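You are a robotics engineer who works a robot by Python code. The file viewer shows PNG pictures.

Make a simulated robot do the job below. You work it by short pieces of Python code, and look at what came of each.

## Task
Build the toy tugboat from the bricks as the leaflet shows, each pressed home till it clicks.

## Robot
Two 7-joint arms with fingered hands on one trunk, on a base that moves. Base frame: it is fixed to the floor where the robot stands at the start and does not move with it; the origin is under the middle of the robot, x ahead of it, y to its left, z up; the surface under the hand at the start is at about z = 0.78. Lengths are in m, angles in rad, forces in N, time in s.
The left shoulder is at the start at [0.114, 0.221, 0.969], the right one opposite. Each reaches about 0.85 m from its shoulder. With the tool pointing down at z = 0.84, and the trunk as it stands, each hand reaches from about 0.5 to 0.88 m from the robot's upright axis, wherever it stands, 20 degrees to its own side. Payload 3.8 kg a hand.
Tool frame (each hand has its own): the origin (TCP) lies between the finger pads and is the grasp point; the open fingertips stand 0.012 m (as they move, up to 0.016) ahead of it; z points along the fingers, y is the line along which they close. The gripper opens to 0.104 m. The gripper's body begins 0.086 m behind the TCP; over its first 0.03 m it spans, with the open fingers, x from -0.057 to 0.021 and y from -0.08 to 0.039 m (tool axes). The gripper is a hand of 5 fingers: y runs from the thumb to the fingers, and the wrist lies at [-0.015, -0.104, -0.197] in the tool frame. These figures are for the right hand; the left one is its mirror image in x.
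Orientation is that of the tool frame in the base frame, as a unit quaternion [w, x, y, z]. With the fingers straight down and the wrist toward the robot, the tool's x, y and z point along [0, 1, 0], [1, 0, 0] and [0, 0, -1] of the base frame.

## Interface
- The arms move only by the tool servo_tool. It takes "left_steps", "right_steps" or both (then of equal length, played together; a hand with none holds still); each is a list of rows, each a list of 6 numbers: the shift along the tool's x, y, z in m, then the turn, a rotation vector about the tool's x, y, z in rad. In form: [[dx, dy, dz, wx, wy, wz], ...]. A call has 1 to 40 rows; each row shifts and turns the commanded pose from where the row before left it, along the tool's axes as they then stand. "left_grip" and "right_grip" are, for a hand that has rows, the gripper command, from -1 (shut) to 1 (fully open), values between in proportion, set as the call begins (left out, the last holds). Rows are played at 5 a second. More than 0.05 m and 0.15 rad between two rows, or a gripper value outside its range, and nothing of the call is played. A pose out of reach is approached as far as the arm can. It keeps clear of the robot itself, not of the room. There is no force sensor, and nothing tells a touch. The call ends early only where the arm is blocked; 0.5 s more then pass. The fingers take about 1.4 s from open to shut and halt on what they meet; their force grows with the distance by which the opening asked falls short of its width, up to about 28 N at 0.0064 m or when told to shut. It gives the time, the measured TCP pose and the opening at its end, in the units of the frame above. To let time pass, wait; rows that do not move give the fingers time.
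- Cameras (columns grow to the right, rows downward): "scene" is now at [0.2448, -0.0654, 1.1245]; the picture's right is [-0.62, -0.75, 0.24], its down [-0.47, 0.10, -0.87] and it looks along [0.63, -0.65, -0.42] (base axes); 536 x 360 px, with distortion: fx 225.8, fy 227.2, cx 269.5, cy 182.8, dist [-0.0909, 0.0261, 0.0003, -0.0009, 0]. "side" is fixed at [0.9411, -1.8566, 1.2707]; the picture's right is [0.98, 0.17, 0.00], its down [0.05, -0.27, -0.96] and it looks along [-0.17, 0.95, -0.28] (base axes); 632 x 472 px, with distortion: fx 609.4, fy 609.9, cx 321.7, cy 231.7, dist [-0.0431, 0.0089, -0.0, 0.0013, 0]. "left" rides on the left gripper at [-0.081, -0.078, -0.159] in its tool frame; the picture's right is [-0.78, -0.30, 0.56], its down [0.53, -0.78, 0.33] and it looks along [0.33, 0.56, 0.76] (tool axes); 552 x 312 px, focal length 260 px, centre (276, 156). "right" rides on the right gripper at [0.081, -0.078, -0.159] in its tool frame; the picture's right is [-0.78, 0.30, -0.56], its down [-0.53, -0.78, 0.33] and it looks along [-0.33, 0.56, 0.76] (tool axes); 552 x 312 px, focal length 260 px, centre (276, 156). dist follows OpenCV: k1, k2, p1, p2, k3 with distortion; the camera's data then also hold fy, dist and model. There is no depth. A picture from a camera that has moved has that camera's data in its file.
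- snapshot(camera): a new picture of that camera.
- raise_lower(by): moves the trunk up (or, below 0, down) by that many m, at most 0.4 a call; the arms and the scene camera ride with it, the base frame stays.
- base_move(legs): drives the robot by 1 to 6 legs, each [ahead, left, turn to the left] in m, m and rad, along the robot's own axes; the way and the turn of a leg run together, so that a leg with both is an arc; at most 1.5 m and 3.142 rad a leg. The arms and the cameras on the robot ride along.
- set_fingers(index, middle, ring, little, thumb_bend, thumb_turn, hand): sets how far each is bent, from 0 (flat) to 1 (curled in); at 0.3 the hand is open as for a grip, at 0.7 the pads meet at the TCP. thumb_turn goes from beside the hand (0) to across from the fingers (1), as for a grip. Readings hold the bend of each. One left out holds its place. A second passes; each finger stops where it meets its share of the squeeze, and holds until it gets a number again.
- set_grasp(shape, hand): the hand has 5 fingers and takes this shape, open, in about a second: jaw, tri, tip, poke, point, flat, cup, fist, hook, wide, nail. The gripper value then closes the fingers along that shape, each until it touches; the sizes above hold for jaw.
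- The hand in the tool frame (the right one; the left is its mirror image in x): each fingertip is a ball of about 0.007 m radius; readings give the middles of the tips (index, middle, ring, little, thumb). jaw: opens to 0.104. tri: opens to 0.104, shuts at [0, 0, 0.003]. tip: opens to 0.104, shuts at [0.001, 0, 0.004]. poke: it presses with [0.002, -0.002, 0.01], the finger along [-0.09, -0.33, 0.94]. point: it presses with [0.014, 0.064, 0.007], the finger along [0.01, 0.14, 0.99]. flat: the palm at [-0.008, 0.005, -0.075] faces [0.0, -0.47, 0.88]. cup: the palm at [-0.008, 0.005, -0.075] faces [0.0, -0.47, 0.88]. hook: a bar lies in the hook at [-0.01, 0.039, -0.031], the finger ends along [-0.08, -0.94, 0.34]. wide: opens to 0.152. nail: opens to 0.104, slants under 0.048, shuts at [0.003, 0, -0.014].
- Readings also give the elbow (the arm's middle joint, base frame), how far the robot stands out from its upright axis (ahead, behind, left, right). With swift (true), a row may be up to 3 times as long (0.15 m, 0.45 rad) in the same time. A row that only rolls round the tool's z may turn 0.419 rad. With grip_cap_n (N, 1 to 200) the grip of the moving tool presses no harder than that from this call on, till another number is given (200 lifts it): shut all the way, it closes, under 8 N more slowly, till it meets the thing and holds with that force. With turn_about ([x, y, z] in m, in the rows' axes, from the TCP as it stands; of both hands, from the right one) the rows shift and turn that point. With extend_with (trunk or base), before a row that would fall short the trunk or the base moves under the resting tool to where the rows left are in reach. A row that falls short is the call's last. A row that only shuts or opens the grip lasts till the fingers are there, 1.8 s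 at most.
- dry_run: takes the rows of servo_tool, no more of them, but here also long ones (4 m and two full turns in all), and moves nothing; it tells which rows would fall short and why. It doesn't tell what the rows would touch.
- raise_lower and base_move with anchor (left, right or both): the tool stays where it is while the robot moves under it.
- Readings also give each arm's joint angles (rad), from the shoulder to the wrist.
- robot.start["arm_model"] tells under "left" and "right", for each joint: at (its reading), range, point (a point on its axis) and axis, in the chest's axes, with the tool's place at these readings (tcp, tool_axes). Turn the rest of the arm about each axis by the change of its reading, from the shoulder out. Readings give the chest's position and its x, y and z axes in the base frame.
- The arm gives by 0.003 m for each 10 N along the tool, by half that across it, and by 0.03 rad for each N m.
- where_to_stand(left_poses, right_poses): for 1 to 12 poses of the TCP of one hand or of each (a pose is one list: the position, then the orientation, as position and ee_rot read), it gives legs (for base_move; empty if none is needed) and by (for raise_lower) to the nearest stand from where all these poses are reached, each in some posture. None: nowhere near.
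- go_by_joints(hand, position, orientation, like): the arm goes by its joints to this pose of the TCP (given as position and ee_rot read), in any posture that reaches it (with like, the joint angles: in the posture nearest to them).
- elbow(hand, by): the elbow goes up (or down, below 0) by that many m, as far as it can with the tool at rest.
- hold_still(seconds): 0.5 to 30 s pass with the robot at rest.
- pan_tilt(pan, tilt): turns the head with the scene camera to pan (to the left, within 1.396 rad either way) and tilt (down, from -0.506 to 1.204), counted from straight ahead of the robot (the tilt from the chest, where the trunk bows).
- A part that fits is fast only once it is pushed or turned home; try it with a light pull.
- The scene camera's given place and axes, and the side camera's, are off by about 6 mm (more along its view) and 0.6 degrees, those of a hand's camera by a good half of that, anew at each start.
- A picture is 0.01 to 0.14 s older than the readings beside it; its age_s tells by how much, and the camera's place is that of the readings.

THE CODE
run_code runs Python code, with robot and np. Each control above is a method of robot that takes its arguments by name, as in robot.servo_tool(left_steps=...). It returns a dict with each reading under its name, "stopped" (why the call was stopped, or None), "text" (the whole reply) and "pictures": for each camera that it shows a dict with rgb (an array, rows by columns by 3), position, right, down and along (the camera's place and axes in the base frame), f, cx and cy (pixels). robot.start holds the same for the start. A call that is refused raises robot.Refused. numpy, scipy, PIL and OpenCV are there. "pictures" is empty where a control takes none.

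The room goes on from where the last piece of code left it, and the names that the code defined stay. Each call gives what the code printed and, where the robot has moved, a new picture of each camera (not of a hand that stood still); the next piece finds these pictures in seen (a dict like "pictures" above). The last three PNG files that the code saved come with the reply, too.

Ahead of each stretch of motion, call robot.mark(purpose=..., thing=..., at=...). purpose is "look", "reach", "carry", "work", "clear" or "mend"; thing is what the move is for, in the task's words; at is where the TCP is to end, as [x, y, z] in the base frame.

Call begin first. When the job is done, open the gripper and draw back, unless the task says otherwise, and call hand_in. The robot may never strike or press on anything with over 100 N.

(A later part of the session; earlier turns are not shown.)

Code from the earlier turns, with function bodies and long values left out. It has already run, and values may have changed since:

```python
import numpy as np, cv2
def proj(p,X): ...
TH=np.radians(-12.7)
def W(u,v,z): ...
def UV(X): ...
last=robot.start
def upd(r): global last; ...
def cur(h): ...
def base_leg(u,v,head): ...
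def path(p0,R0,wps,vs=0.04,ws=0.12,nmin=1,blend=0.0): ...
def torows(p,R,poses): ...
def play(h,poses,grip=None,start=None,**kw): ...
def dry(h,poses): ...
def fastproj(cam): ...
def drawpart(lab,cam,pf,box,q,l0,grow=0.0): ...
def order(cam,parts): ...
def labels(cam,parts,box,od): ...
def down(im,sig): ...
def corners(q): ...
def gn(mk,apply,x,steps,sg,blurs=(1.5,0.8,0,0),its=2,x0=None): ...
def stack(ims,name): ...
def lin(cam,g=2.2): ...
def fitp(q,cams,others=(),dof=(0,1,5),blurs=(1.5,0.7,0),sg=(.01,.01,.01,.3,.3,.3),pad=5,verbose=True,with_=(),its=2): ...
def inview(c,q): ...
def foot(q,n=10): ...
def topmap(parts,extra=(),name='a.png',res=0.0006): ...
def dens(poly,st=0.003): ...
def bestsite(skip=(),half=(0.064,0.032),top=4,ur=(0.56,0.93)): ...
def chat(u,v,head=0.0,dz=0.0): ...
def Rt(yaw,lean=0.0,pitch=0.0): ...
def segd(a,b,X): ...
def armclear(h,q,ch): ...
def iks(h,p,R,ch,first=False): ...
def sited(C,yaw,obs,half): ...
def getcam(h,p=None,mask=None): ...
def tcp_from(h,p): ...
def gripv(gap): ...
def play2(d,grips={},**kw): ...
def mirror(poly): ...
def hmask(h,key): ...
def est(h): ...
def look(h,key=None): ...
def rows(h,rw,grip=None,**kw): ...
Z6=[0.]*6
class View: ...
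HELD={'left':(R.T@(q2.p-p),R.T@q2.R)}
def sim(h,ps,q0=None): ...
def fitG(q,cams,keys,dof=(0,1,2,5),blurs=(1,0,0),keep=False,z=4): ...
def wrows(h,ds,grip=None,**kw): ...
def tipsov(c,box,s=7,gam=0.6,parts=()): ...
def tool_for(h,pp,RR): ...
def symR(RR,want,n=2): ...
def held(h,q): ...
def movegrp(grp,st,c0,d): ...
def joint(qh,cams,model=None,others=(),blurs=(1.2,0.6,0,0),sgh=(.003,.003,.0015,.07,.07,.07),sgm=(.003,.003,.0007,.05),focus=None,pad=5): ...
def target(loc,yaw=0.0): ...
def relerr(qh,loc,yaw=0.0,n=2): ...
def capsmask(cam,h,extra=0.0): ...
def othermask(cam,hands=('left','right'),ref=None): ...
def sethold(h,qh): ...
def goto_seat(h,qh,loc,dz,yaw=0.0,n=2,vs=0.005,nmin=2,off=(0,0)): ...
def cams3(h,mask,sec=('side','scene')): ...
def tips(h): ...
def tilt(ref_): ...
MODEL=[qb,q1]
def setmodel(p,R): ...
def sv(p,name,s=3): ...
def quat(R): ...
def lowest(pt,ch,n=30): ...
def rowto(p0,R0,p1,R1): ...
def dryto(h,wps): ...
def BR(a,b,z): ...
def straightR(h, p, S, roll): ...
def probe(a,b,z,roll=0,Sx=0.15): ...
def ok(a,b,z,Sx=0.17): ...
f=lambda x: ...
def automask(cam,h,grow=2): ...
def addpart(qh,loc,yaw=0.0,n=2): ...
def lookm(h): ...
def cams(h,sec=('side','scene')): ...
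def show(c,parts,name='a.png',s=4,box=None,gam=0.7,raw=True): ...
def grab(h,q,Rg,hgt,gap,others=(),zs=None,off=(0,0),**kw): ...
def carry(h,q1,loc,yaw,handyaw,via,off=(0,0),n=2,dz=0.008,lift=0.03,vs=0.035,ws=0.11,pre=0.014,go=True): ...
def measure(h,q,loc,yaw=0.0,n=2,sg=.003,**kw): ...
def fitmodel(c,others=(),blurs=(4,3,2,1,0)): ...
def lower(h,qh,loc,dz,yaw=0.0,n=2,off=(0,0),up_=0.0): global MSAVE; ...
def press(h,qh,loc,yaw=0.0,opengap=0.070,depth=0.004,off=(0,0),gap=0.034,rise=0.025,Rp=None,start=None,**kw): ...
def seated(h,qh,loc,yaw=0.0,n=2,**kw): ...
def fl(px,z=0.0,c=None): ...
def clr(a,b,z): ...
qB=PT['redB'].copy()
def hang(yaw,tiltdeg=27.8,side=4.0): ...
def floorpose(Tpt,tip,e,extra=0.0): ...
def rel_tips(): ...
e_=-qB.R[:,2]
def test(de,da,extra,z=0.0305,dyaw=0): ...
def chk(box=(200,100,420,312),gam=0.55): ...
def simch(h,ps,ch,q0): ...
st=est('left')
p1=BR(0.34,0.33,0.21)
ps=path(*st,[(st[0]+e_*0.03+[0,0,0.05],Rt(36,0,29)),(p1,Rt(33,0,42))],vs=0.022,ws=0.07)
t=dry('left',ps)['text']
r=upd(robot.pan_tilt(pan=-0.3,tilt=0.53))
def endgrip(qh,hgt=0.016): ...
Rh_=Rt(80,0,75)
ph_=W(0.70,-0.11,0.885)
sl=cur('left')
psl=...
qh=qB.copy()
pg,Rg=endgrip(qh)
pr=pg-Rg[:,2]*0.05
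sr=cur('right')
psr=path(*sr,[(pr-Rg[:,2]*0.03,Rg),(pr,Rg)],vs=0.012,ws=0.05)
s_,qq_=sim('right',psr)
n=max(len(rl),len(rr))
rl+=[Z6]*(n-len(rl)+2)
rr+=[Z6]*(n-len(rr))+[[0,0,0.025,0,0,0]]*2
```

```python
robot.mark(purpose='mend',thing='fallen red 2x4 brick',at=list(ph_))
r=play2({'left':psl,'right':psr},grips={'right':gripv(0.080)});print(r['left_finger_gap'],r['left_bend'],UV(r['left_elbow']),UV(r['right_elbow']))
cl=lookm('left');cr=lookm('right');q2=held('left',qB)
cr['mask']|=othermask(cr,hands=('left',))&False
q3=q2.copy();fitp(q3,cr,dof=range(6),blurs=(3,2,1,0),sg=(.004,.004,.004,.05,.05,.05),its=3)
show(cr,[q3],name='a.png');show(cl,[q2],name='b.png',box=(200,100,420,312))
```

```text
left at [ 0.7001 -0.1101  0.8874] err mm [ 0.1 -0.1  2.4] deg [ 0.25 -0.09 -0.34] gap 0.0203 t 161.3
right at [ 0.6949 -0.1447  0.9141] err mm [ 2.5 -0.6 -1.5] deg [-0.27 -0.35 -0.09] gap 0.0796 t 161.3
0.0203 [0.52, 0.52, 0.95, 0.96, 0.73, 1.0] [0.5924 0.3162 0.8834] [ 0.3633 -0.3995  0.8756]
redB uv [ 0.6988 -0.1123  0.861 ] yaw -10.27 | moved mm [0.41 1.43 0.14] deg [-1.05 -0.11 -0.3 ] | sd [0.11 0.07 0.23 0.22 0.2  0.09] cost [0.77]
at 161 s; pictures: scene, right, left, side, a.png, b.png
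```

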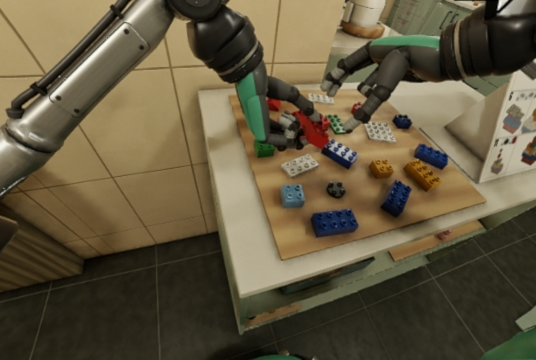

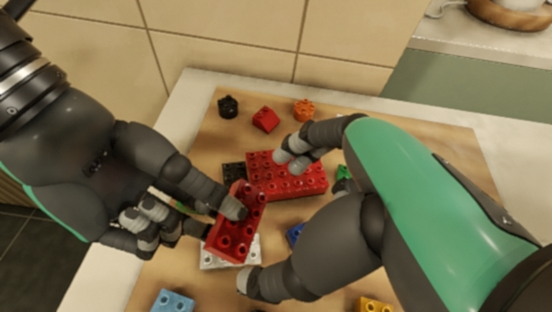

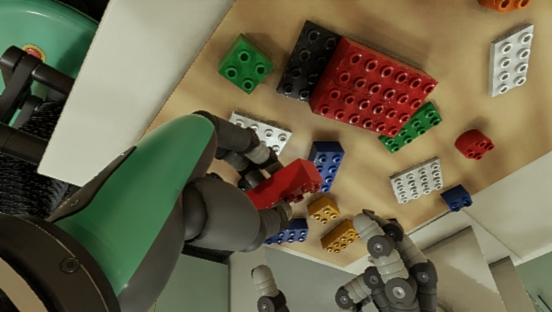

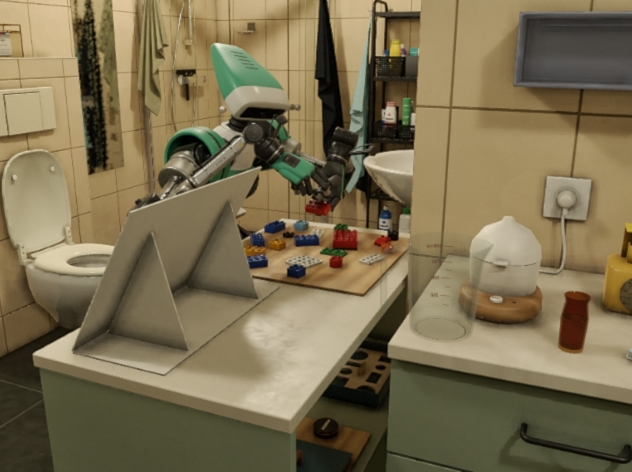

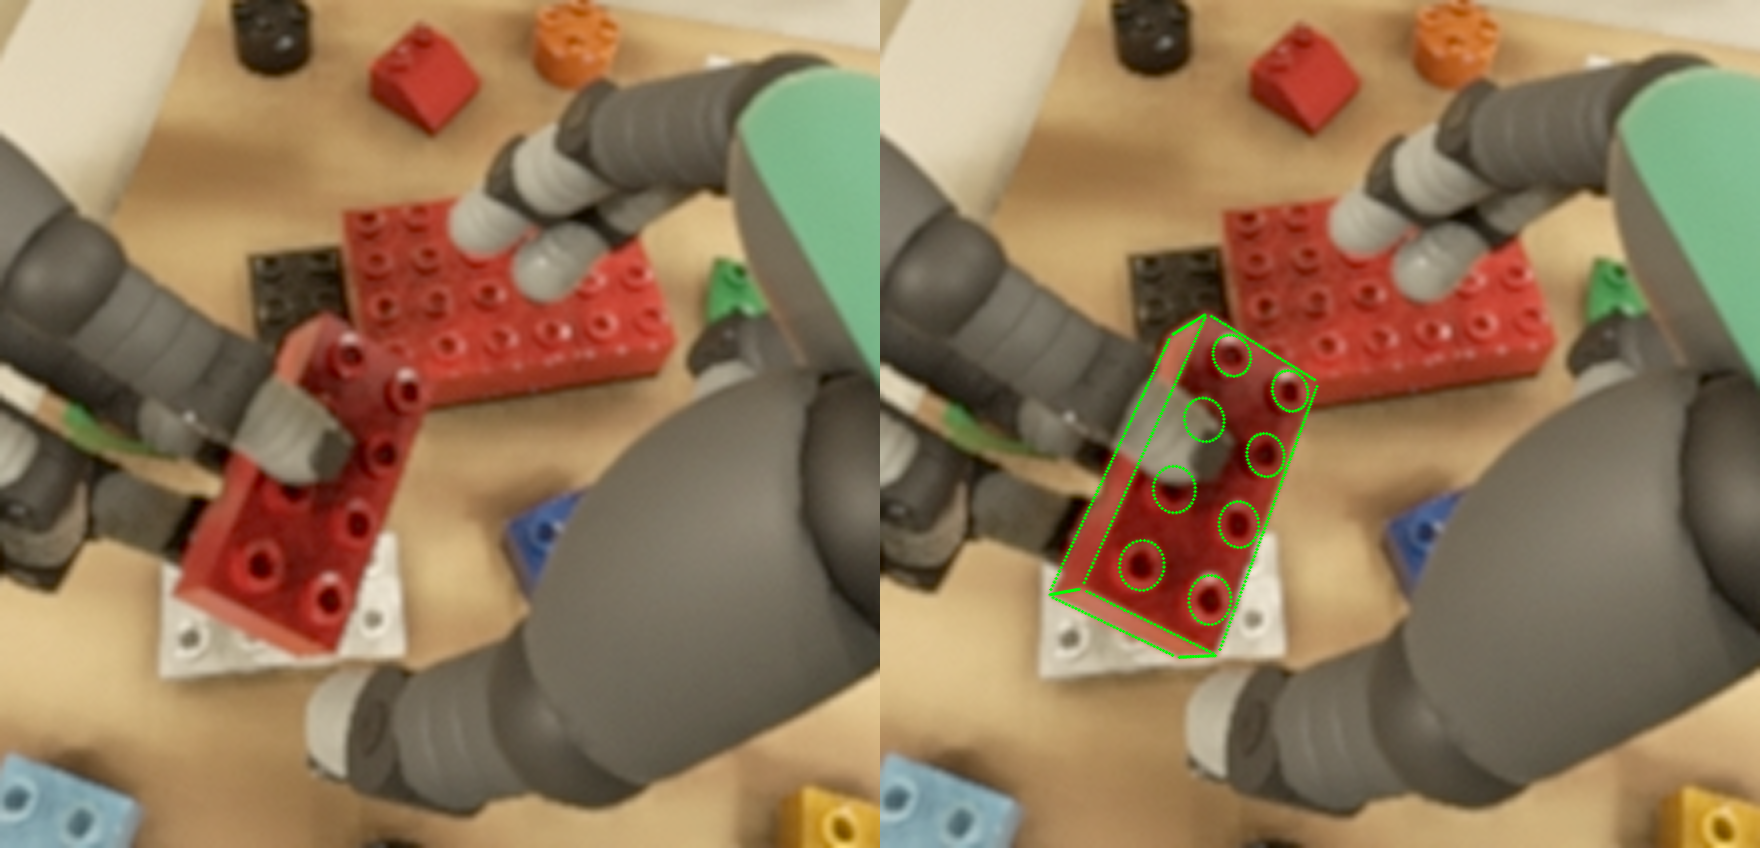

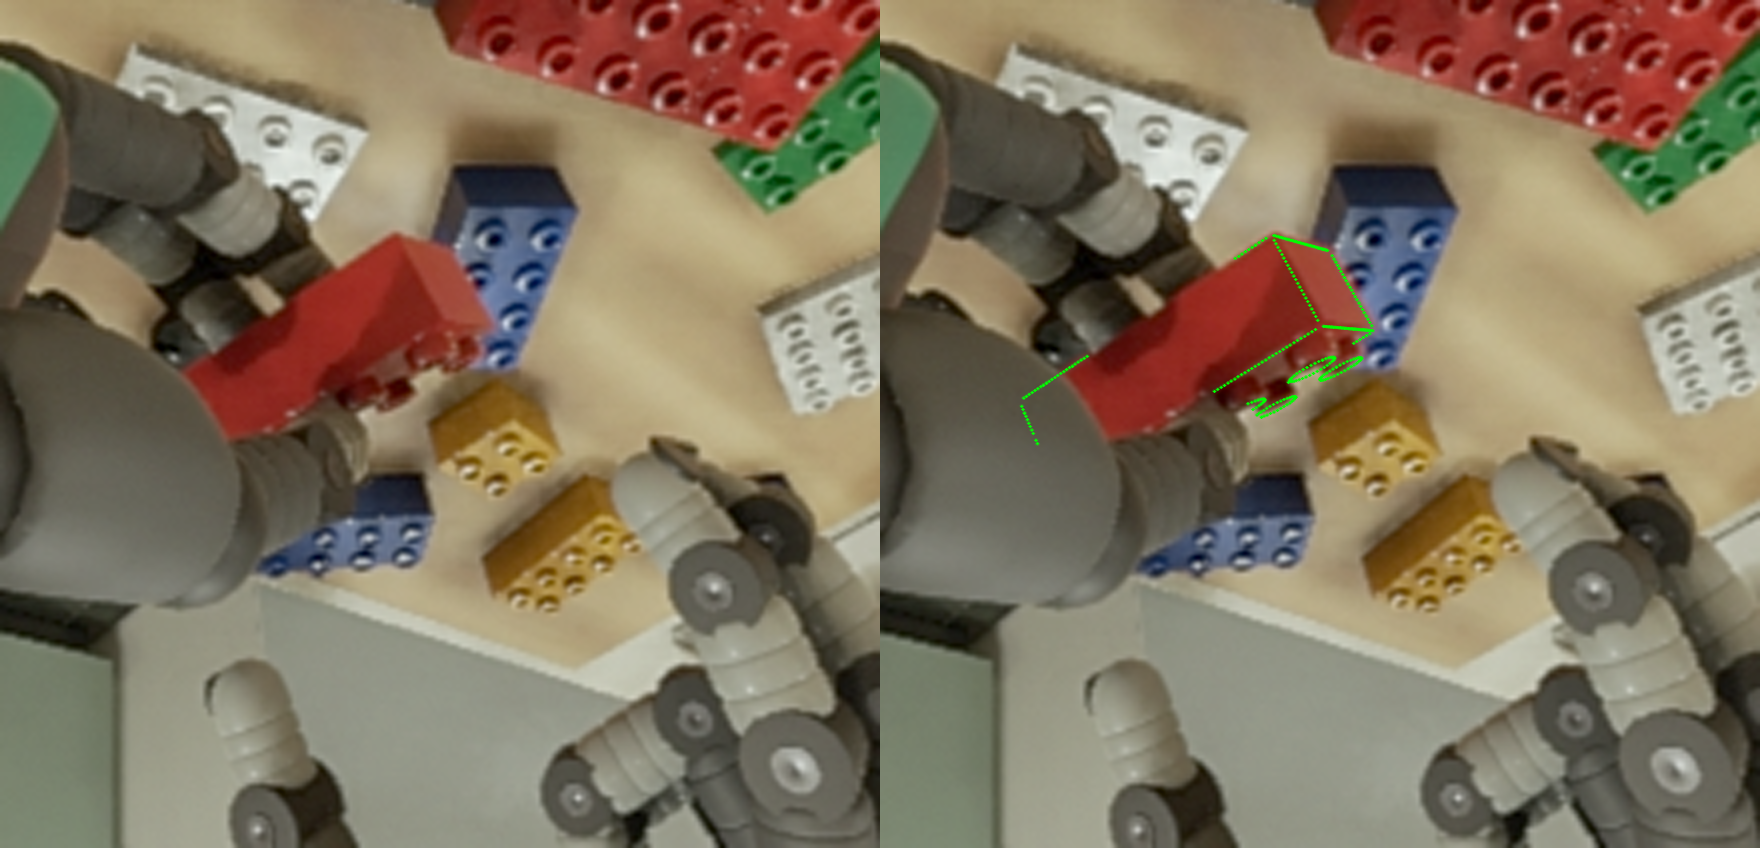

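```python
def leftthumb(cam):
    p,R=est('left');t=np.array(last['left_fingertips'])[4];m=np.zeros(cam['rgb'].shape[:2],np.uint8);o=np.array(cam['position'])
    for s_ in np.linspace(0,1,14):
        X=p+R@(t+(np.array([0,-0.022,-0.04])-t)*s_);d=(X-o)@cam['along'];uv=proj(cam,X)[0]
        cv2.circle(m,(int(uv[0]*8),int(uv[1]*8)),int(8*((0.008+0.003*s_)/d*cam['f']+2)),1,-1,cv2.LINE_8,3)
    return m.astype(bool)
cr['mask']|=leftthumb(cr);fitp(q3,cr,dof=range(6),blurs=(1,0),sg=(.004,.004,.004,.05,.05,.05))
pg,Rg=endgrip(q3,0.015);st=est('right')
robot.mark(purpose='mend',thing='fallen red 2x4 brick',at=list(pg))
r=play('right',path(*st,[(pg-Rg[:,2]*0.022,Rg),(pg,Rg)],vs=0.012,nmin=5),start=st)
cr=lookm('right');cr['mask']|=leftthumb(cr);fitp(q3,cr,dof=range(6),blurs=(1.5,0.7,0),sg=(.003,.003,.002,.04,.04,.04))
p,R=est('right');print('in tool',np.round(R.T@(q3.p-p)*1e3,1),np.round(R.T@q3.R,3).tolist())
show(cr,[q3],name='a.png');cl=lookm('left');show(cl,[q3],name='b.png',box=(200,100,420,312))
```

```text
redB uv [ 0.6987 -0.1124  0.861 ] yaw -10.31 | moved mm [-0.04 -0.06  0.03] deg [-0.28 -0.04 -0.05] | sd [0.08 0.07 0.2  0.21 0.16 0.08] cost [0.71]
right at [ 0.6966 -0.1212  0.8741] err mm [-0.7 -1.6 -0. ] deg [-0.17 -0.04 -0.19] gap 0.0796 t 162.9
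redB uv [ 0.6991 -0.1117  0.8603] yaw -10.13 | moved mm [ 0.4   0.74 -0.71] deg [ 0.69 -0.07  0.19] | sd [0.05 0.05 0.14 0.14 0.13 0.06] cost [0.5]
in tool [ 1.3  0.  15.9] [[0.005, 1.0, -0.013], [1.0, -0.005, 0.003], [0.003, -0.013, -1.0]]
at 163 s; pictures: scene, right, side, a.png, b.png
```

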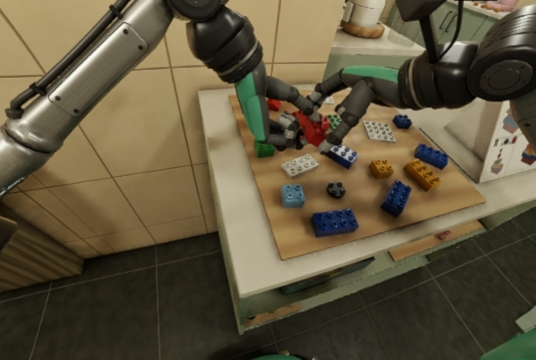

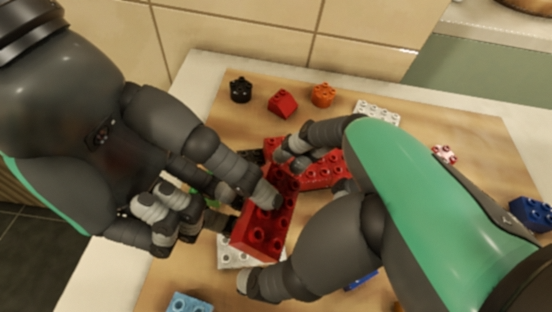

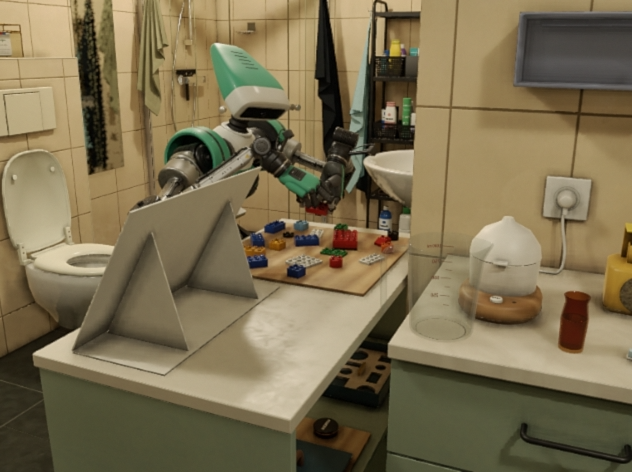

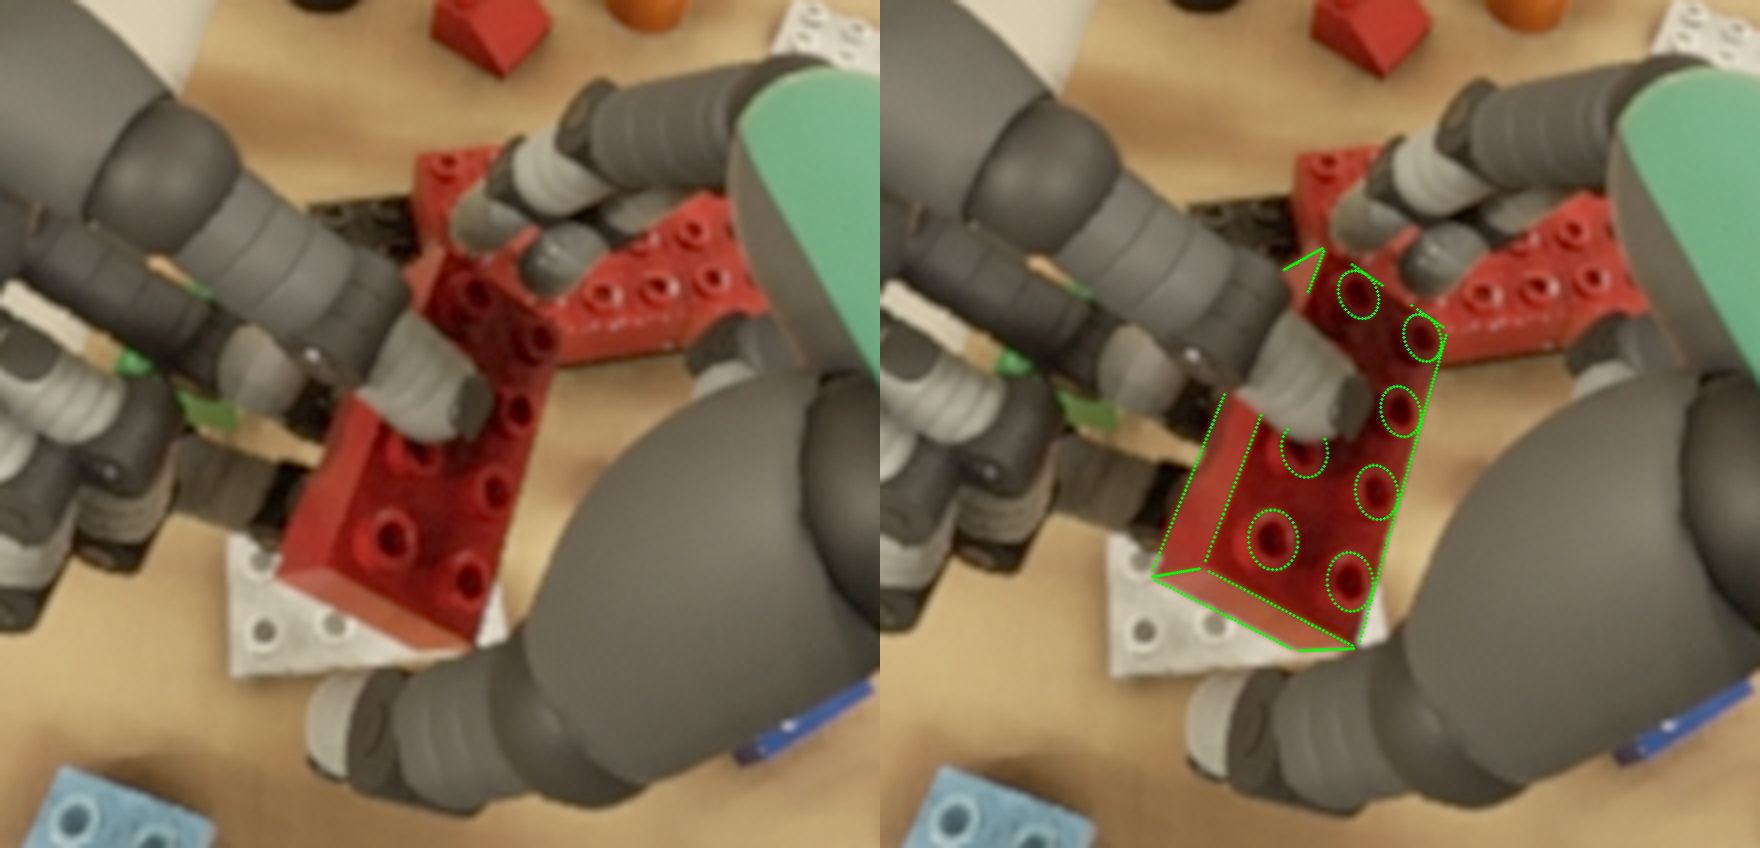

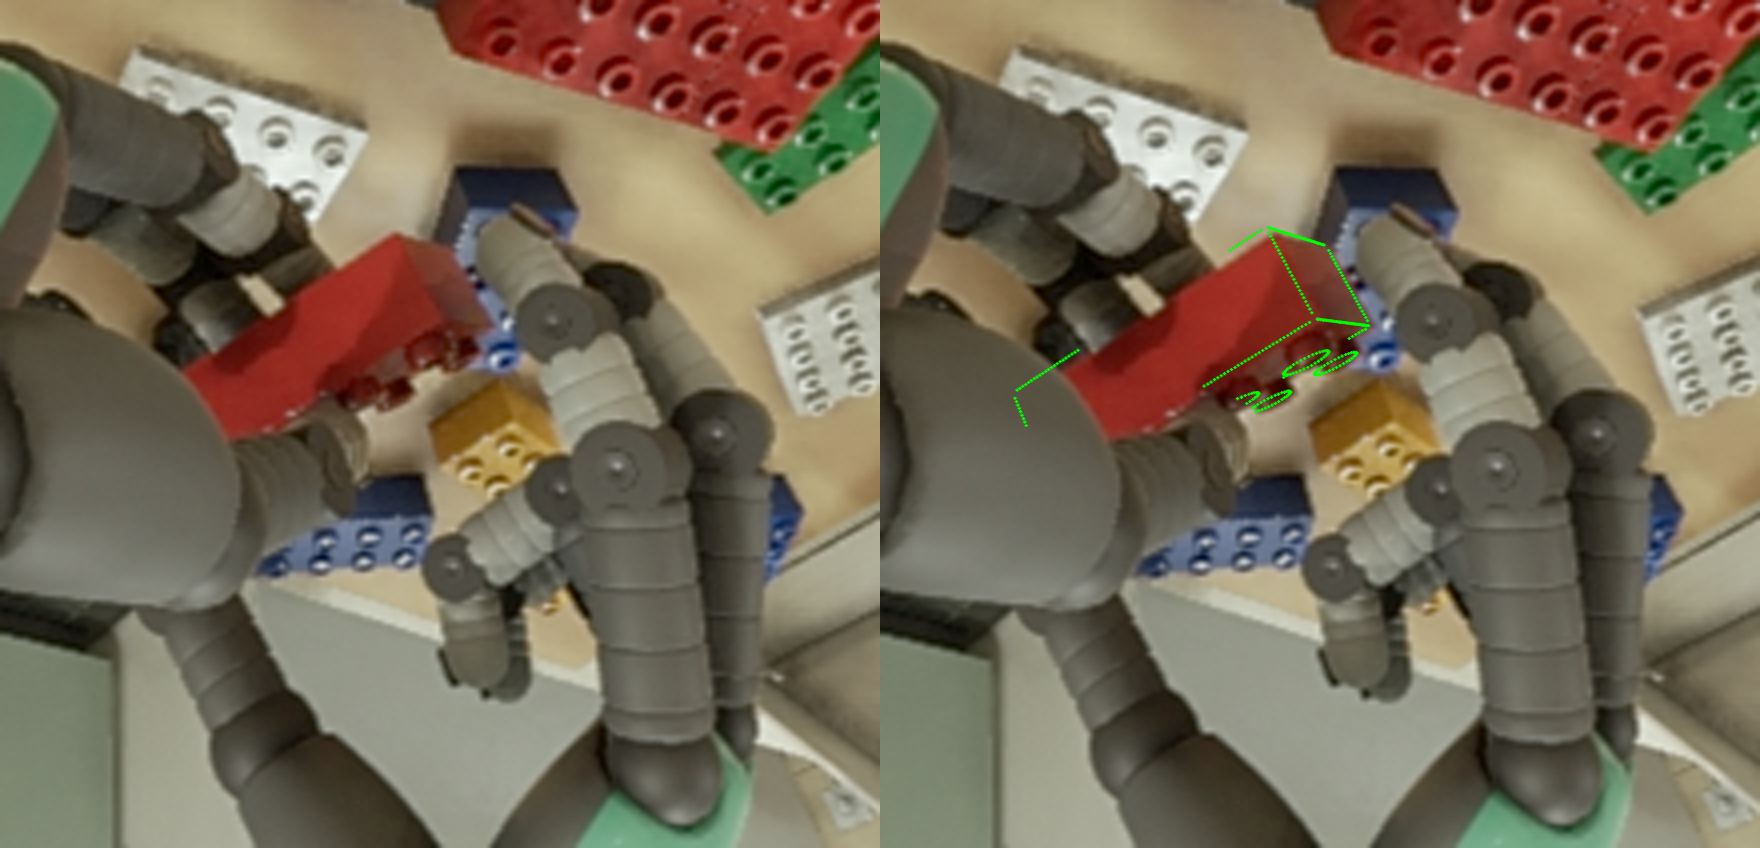

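```python
rows('right',[[0.001,0,0.0012,0,0,0],Z6,Z6],gripv(0.0545));print(tips('right'),last['left_finger_gap'])
cr=lookm('right');cr['mask']|=leftthumb(cr);fitp(q3,cr,dof=range(6),blurs=(1.5,0.7,0),sg=(.003,.003,.002,.04,.04,.04))
p,R=est('right');print('in tool',np.round(R.T@(q3.p-p)*1e3,1),np.round(R.T@q3.R,3).tolist());sethold('right',q3)
show(cr,[q3],name='a.png');cl=lookm('left');show(cl,[q3],name='b.png',box=(200,100,420,312))
```

```text
right at [ 0.6981 -0.1198  0.8742] gap 0.0535 t 164.0
[[9.2, 37.2, 3.7], [-9.2, 37.6, 4.3], [-0.4, -35.9, 2.7]] 0.0202
redB uv [ 0.6986 -0.1117  0.859 ] yaw -10.68 | moved mm [-0.51  0.01 -1.33] deg [-1.33  0.36 -0.56] | sd [0.08 0.06 0.18 0.16 0.18 0.08] cost [0.47]
in tool [-0.5  0.9 15. ] [[-0.005, 1.0, 0.011], [1.0, 0.005, -0.001], [-0.001, 0.011, -1.0]]
at 164 s; pictures: scene, right, side, a.png, b.png
```

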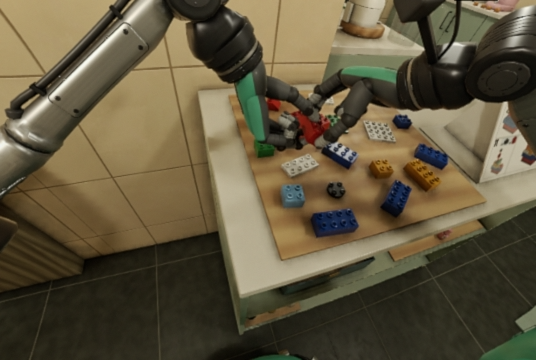

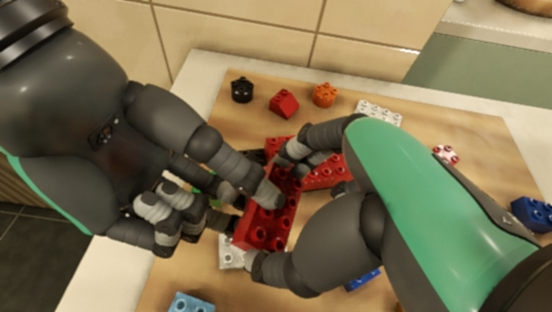

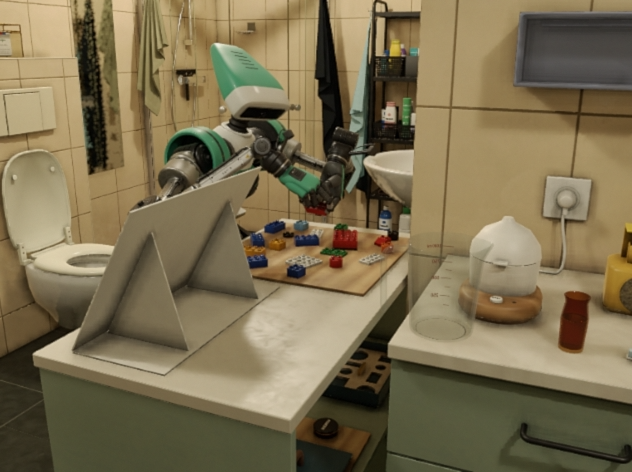

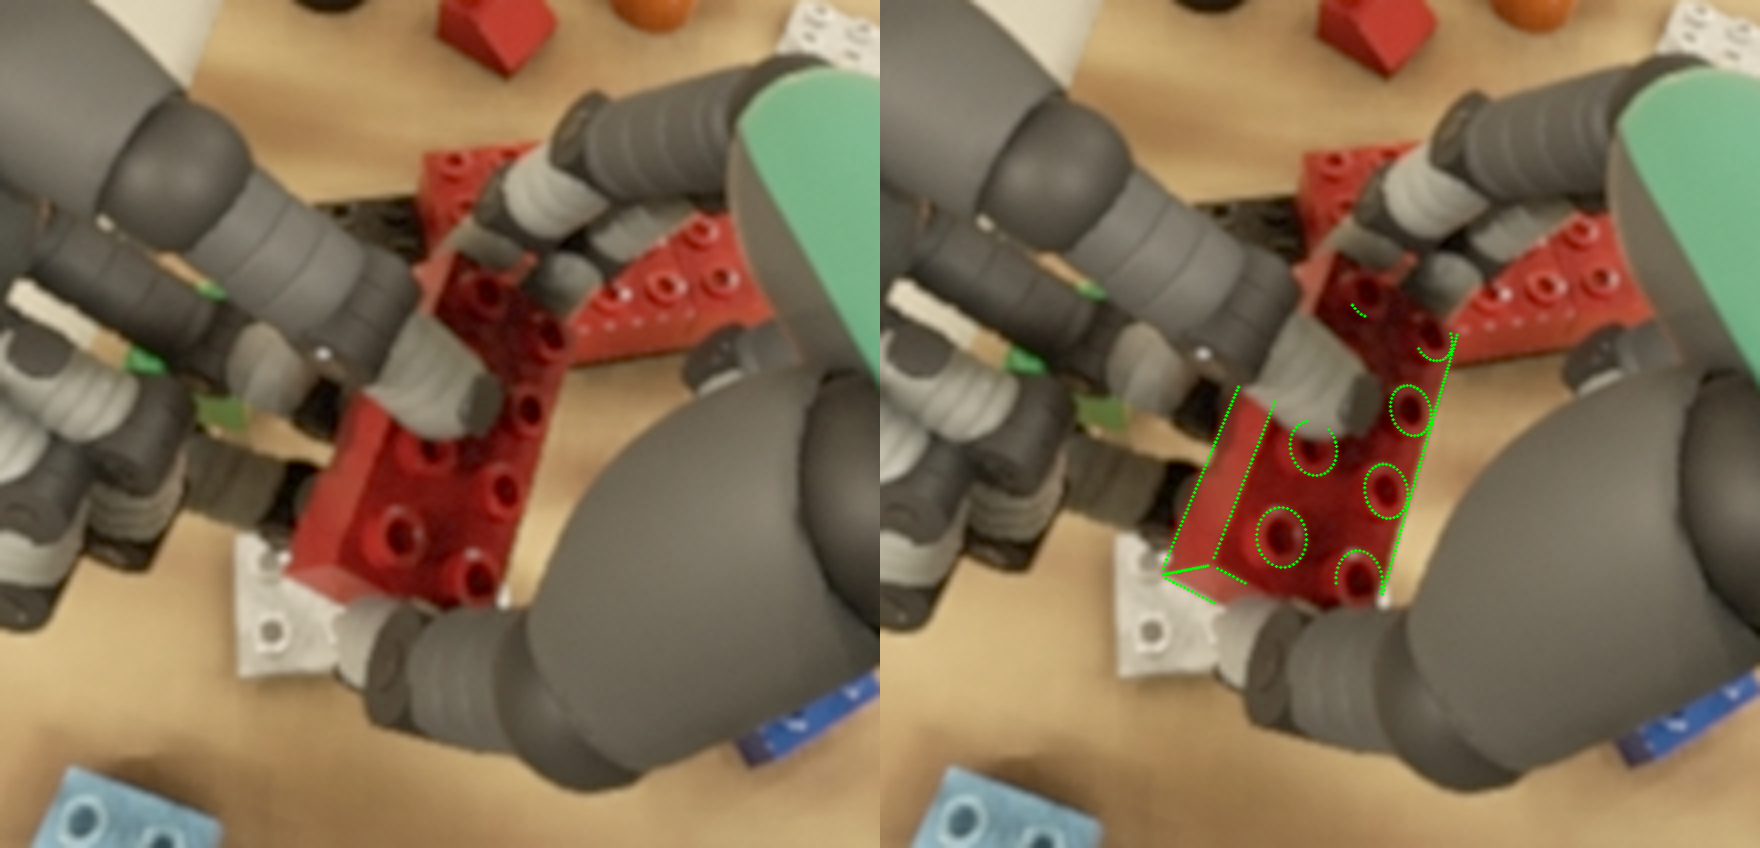

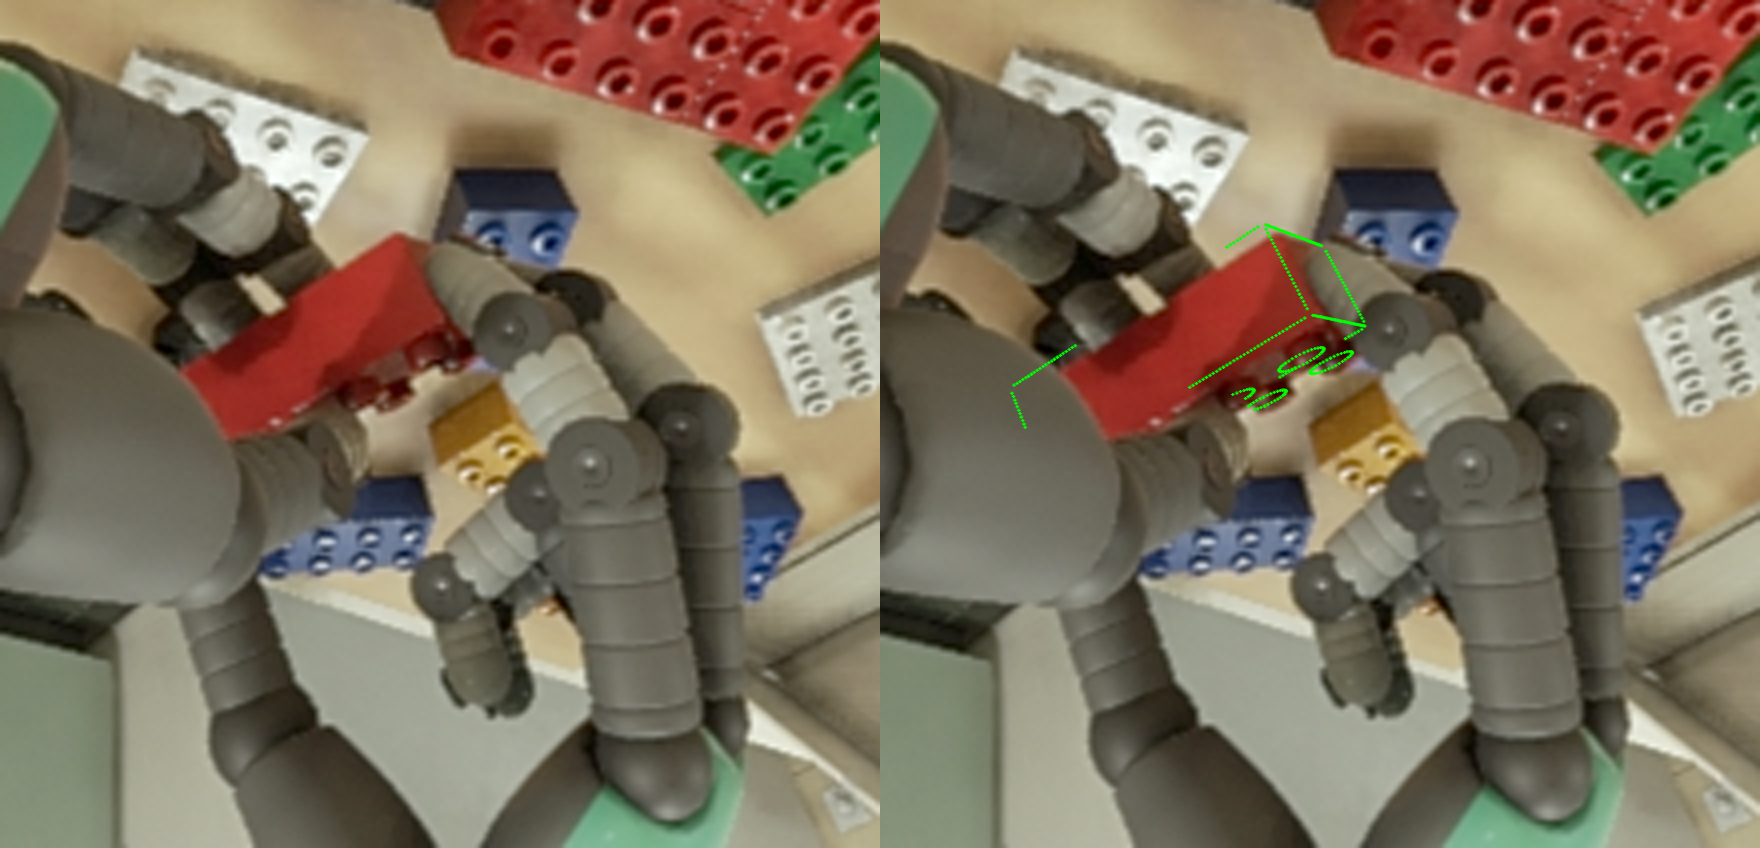

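```python
r=upd(robot.set_fingers(index=0.43,middle=0.43,thumb_bend=0.60,hand='left'));print(r['left_fingertips'],tips('right'))
cr=lookm('right');cr['mask']|=leftthumb(cr);q3=held('right',qB);fitp(q3,cr,dof=range(6),blurs=(1.5,0.7,0),sg=(.003,.003,.002,.04,.04,.04));sethold('right',q3);print(np.round(HELD['right'][0]*1e3,1))
show(cr,[q3],name='a.png')
```

```text
[[-0.0067, 0.0427, 0.0042], [0.0107, 0.0421, 0.004], [0.0248, -0.0071, -0.0549], [0.0362, -0.0084, -0.0617], [0.0023, -0.0213, 0.0023]] [[8.6, 36.2, 3.6], [-9.1, 35.8, 3.8], [0.0, -37.1, 3.4]]
redB uv [ 0.6975 -0.1111  0.8589] yaw -9.95 | moved mm [-1.18  0.48  0.11] deg [ 1.36 -0.91  0.75] | sd [0.08 0.05 0.18 0.15 0.2  0.09] cost [0.49]
[-0.2 -0.4 15. ]
at 165 s; pictures: scene, left, side, a.png
```

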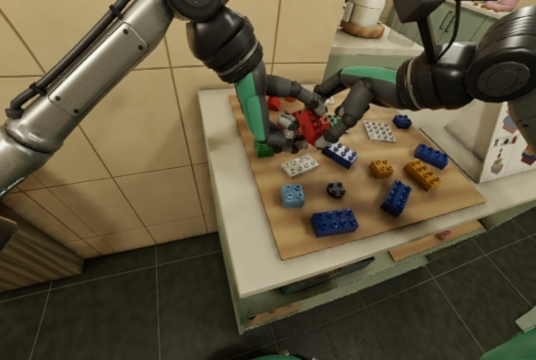

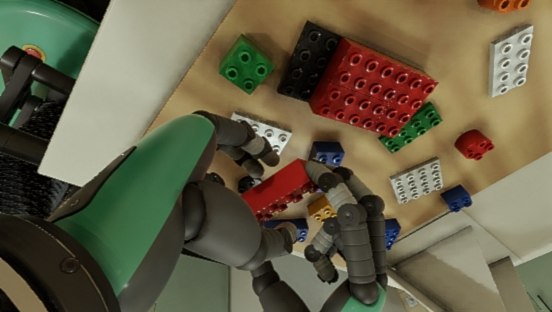

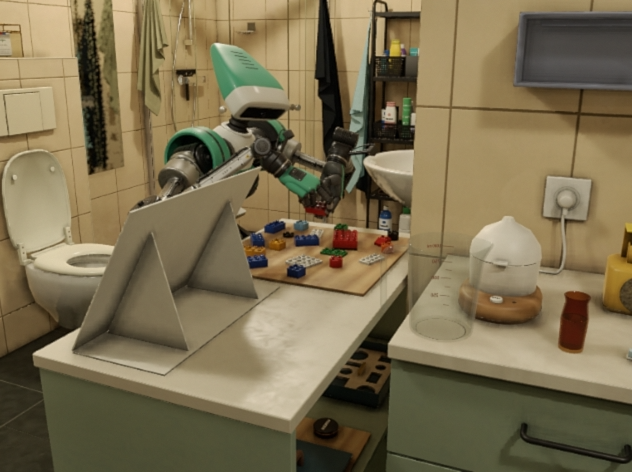

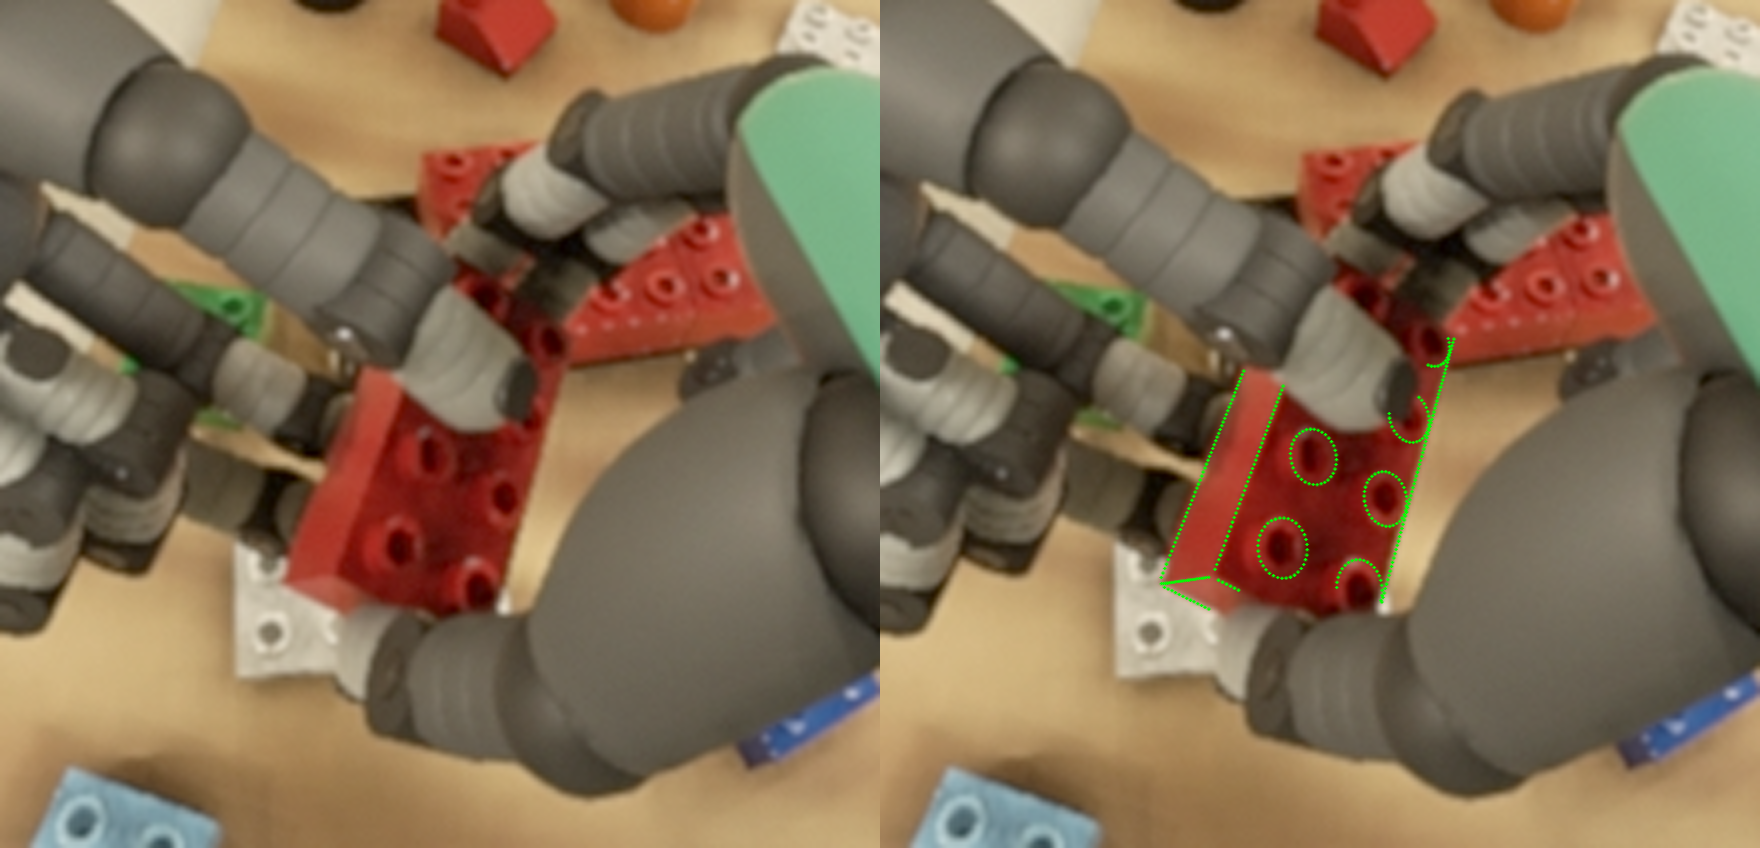

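```python
sl=est('left');bk=q3.R[:,1]*np.sign(q3.R[:,1]@W(0,1,0));print(UV(bk))
pw=W(0.68,0.13,0.90)
psl=path(*sl,[(sl[0]+bk*0.045,sl[1]),(W(0.715,0.03,0.92),Rt(55,0,55)),(W(0.72,0.12,0.92),Rt(0,0,18)),(pw,Rt(-50))],vs=0.03,ws=0.135)
s_,qq_=sim('left',psl);print(len(psl),s_[::4,[0,3,4,5]].round(2).tolist(),qq_.round(2));t=dry('left',psl)['text']
if 'every row' in t:
    robot.mark(purpose='clear',thing='red 2x4 brick',at=list(pw))
    r=play('left',psl,start=sl);print(UV(r['left_elbow']),tips('right'))
    r=upd(robot.elbow(hand='right',by=0.10));print(UV(r['right_elbow']),r['right_joint angles'],r['clock'])
    c=lookm('right');fitmodel(c,[held('right',qB)],blurs=(3,2,1,0));q3=held('right',qB);fitp(q3,c,dof=range(6),blurs=(1.5,0.7,0),sg=(.003,.003,.002,.04,.04,.04));sethold('right',q3);print(np.round(HELD['right'][0]*1e3,1))
    show(c,MODEL+[q3])
```

```text
[0.1396 0.8529 0.5031]
23 [[0.0, 0.59, 0.32, 0.88], [0.0, 0.6, 0.35, 0.93], [0.0, 0.6, 0.38, 0.98], [0.0, 0.59, 0.4, 0.99], [0.0, 0.58, 0.44, 0.99], [0.0, 0.55, 0.49, 0.96]] [ 1.77  0.78 -0.98  2.14  1.43 -1.45  0.45]
every row is in reach
left fingertips at the last pose, as now bent (base frame): [[0.704, -0.063, 0.894], [0.719, -0.055, 0.894], [0.709, -0.005, 0.953], [0.718, 0.001, 0.96], [0.682, -0.003, 0.895]]
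left at [0.6779 0.1323 0.8989] err mm [-2.1  2.3 -1.1] deg [-0.15 -0.2  -0.01] gap 0.0485 t 170.4
[0.5267 0.5147 0.9834] [[8.6, 36.2, 3.6], [-7.6, 35.3, 3.7], [0.0, -37.1, 3.4]]
[ 0.3302 -0.4157  0.967 ] [0.267, 1.518, 0.346, 2.389, 1.36, -1.04, 1.227] 171.7
base uv [ 0.7882 -0.1408  0.787 ] yaw 109.20 | moved mm [-1.1   2.39  0.  ] deg [0.   0.   0.14] | sd [0.03 0.03 0.04] cost [0.2]
redB uv [ 0.6975 -0.1109  0.8589] yaw -10.03 | moved mm [-0.1   0.11  0.18] deg [ 0.57  0.2  -0.07] | sd [0.04 0.03 0.08 0.09 0.09 0.04] cost [0.33]
[-0.  -0.5 14.9]
at 172 s; pictures: scene, left, side, a.png
```

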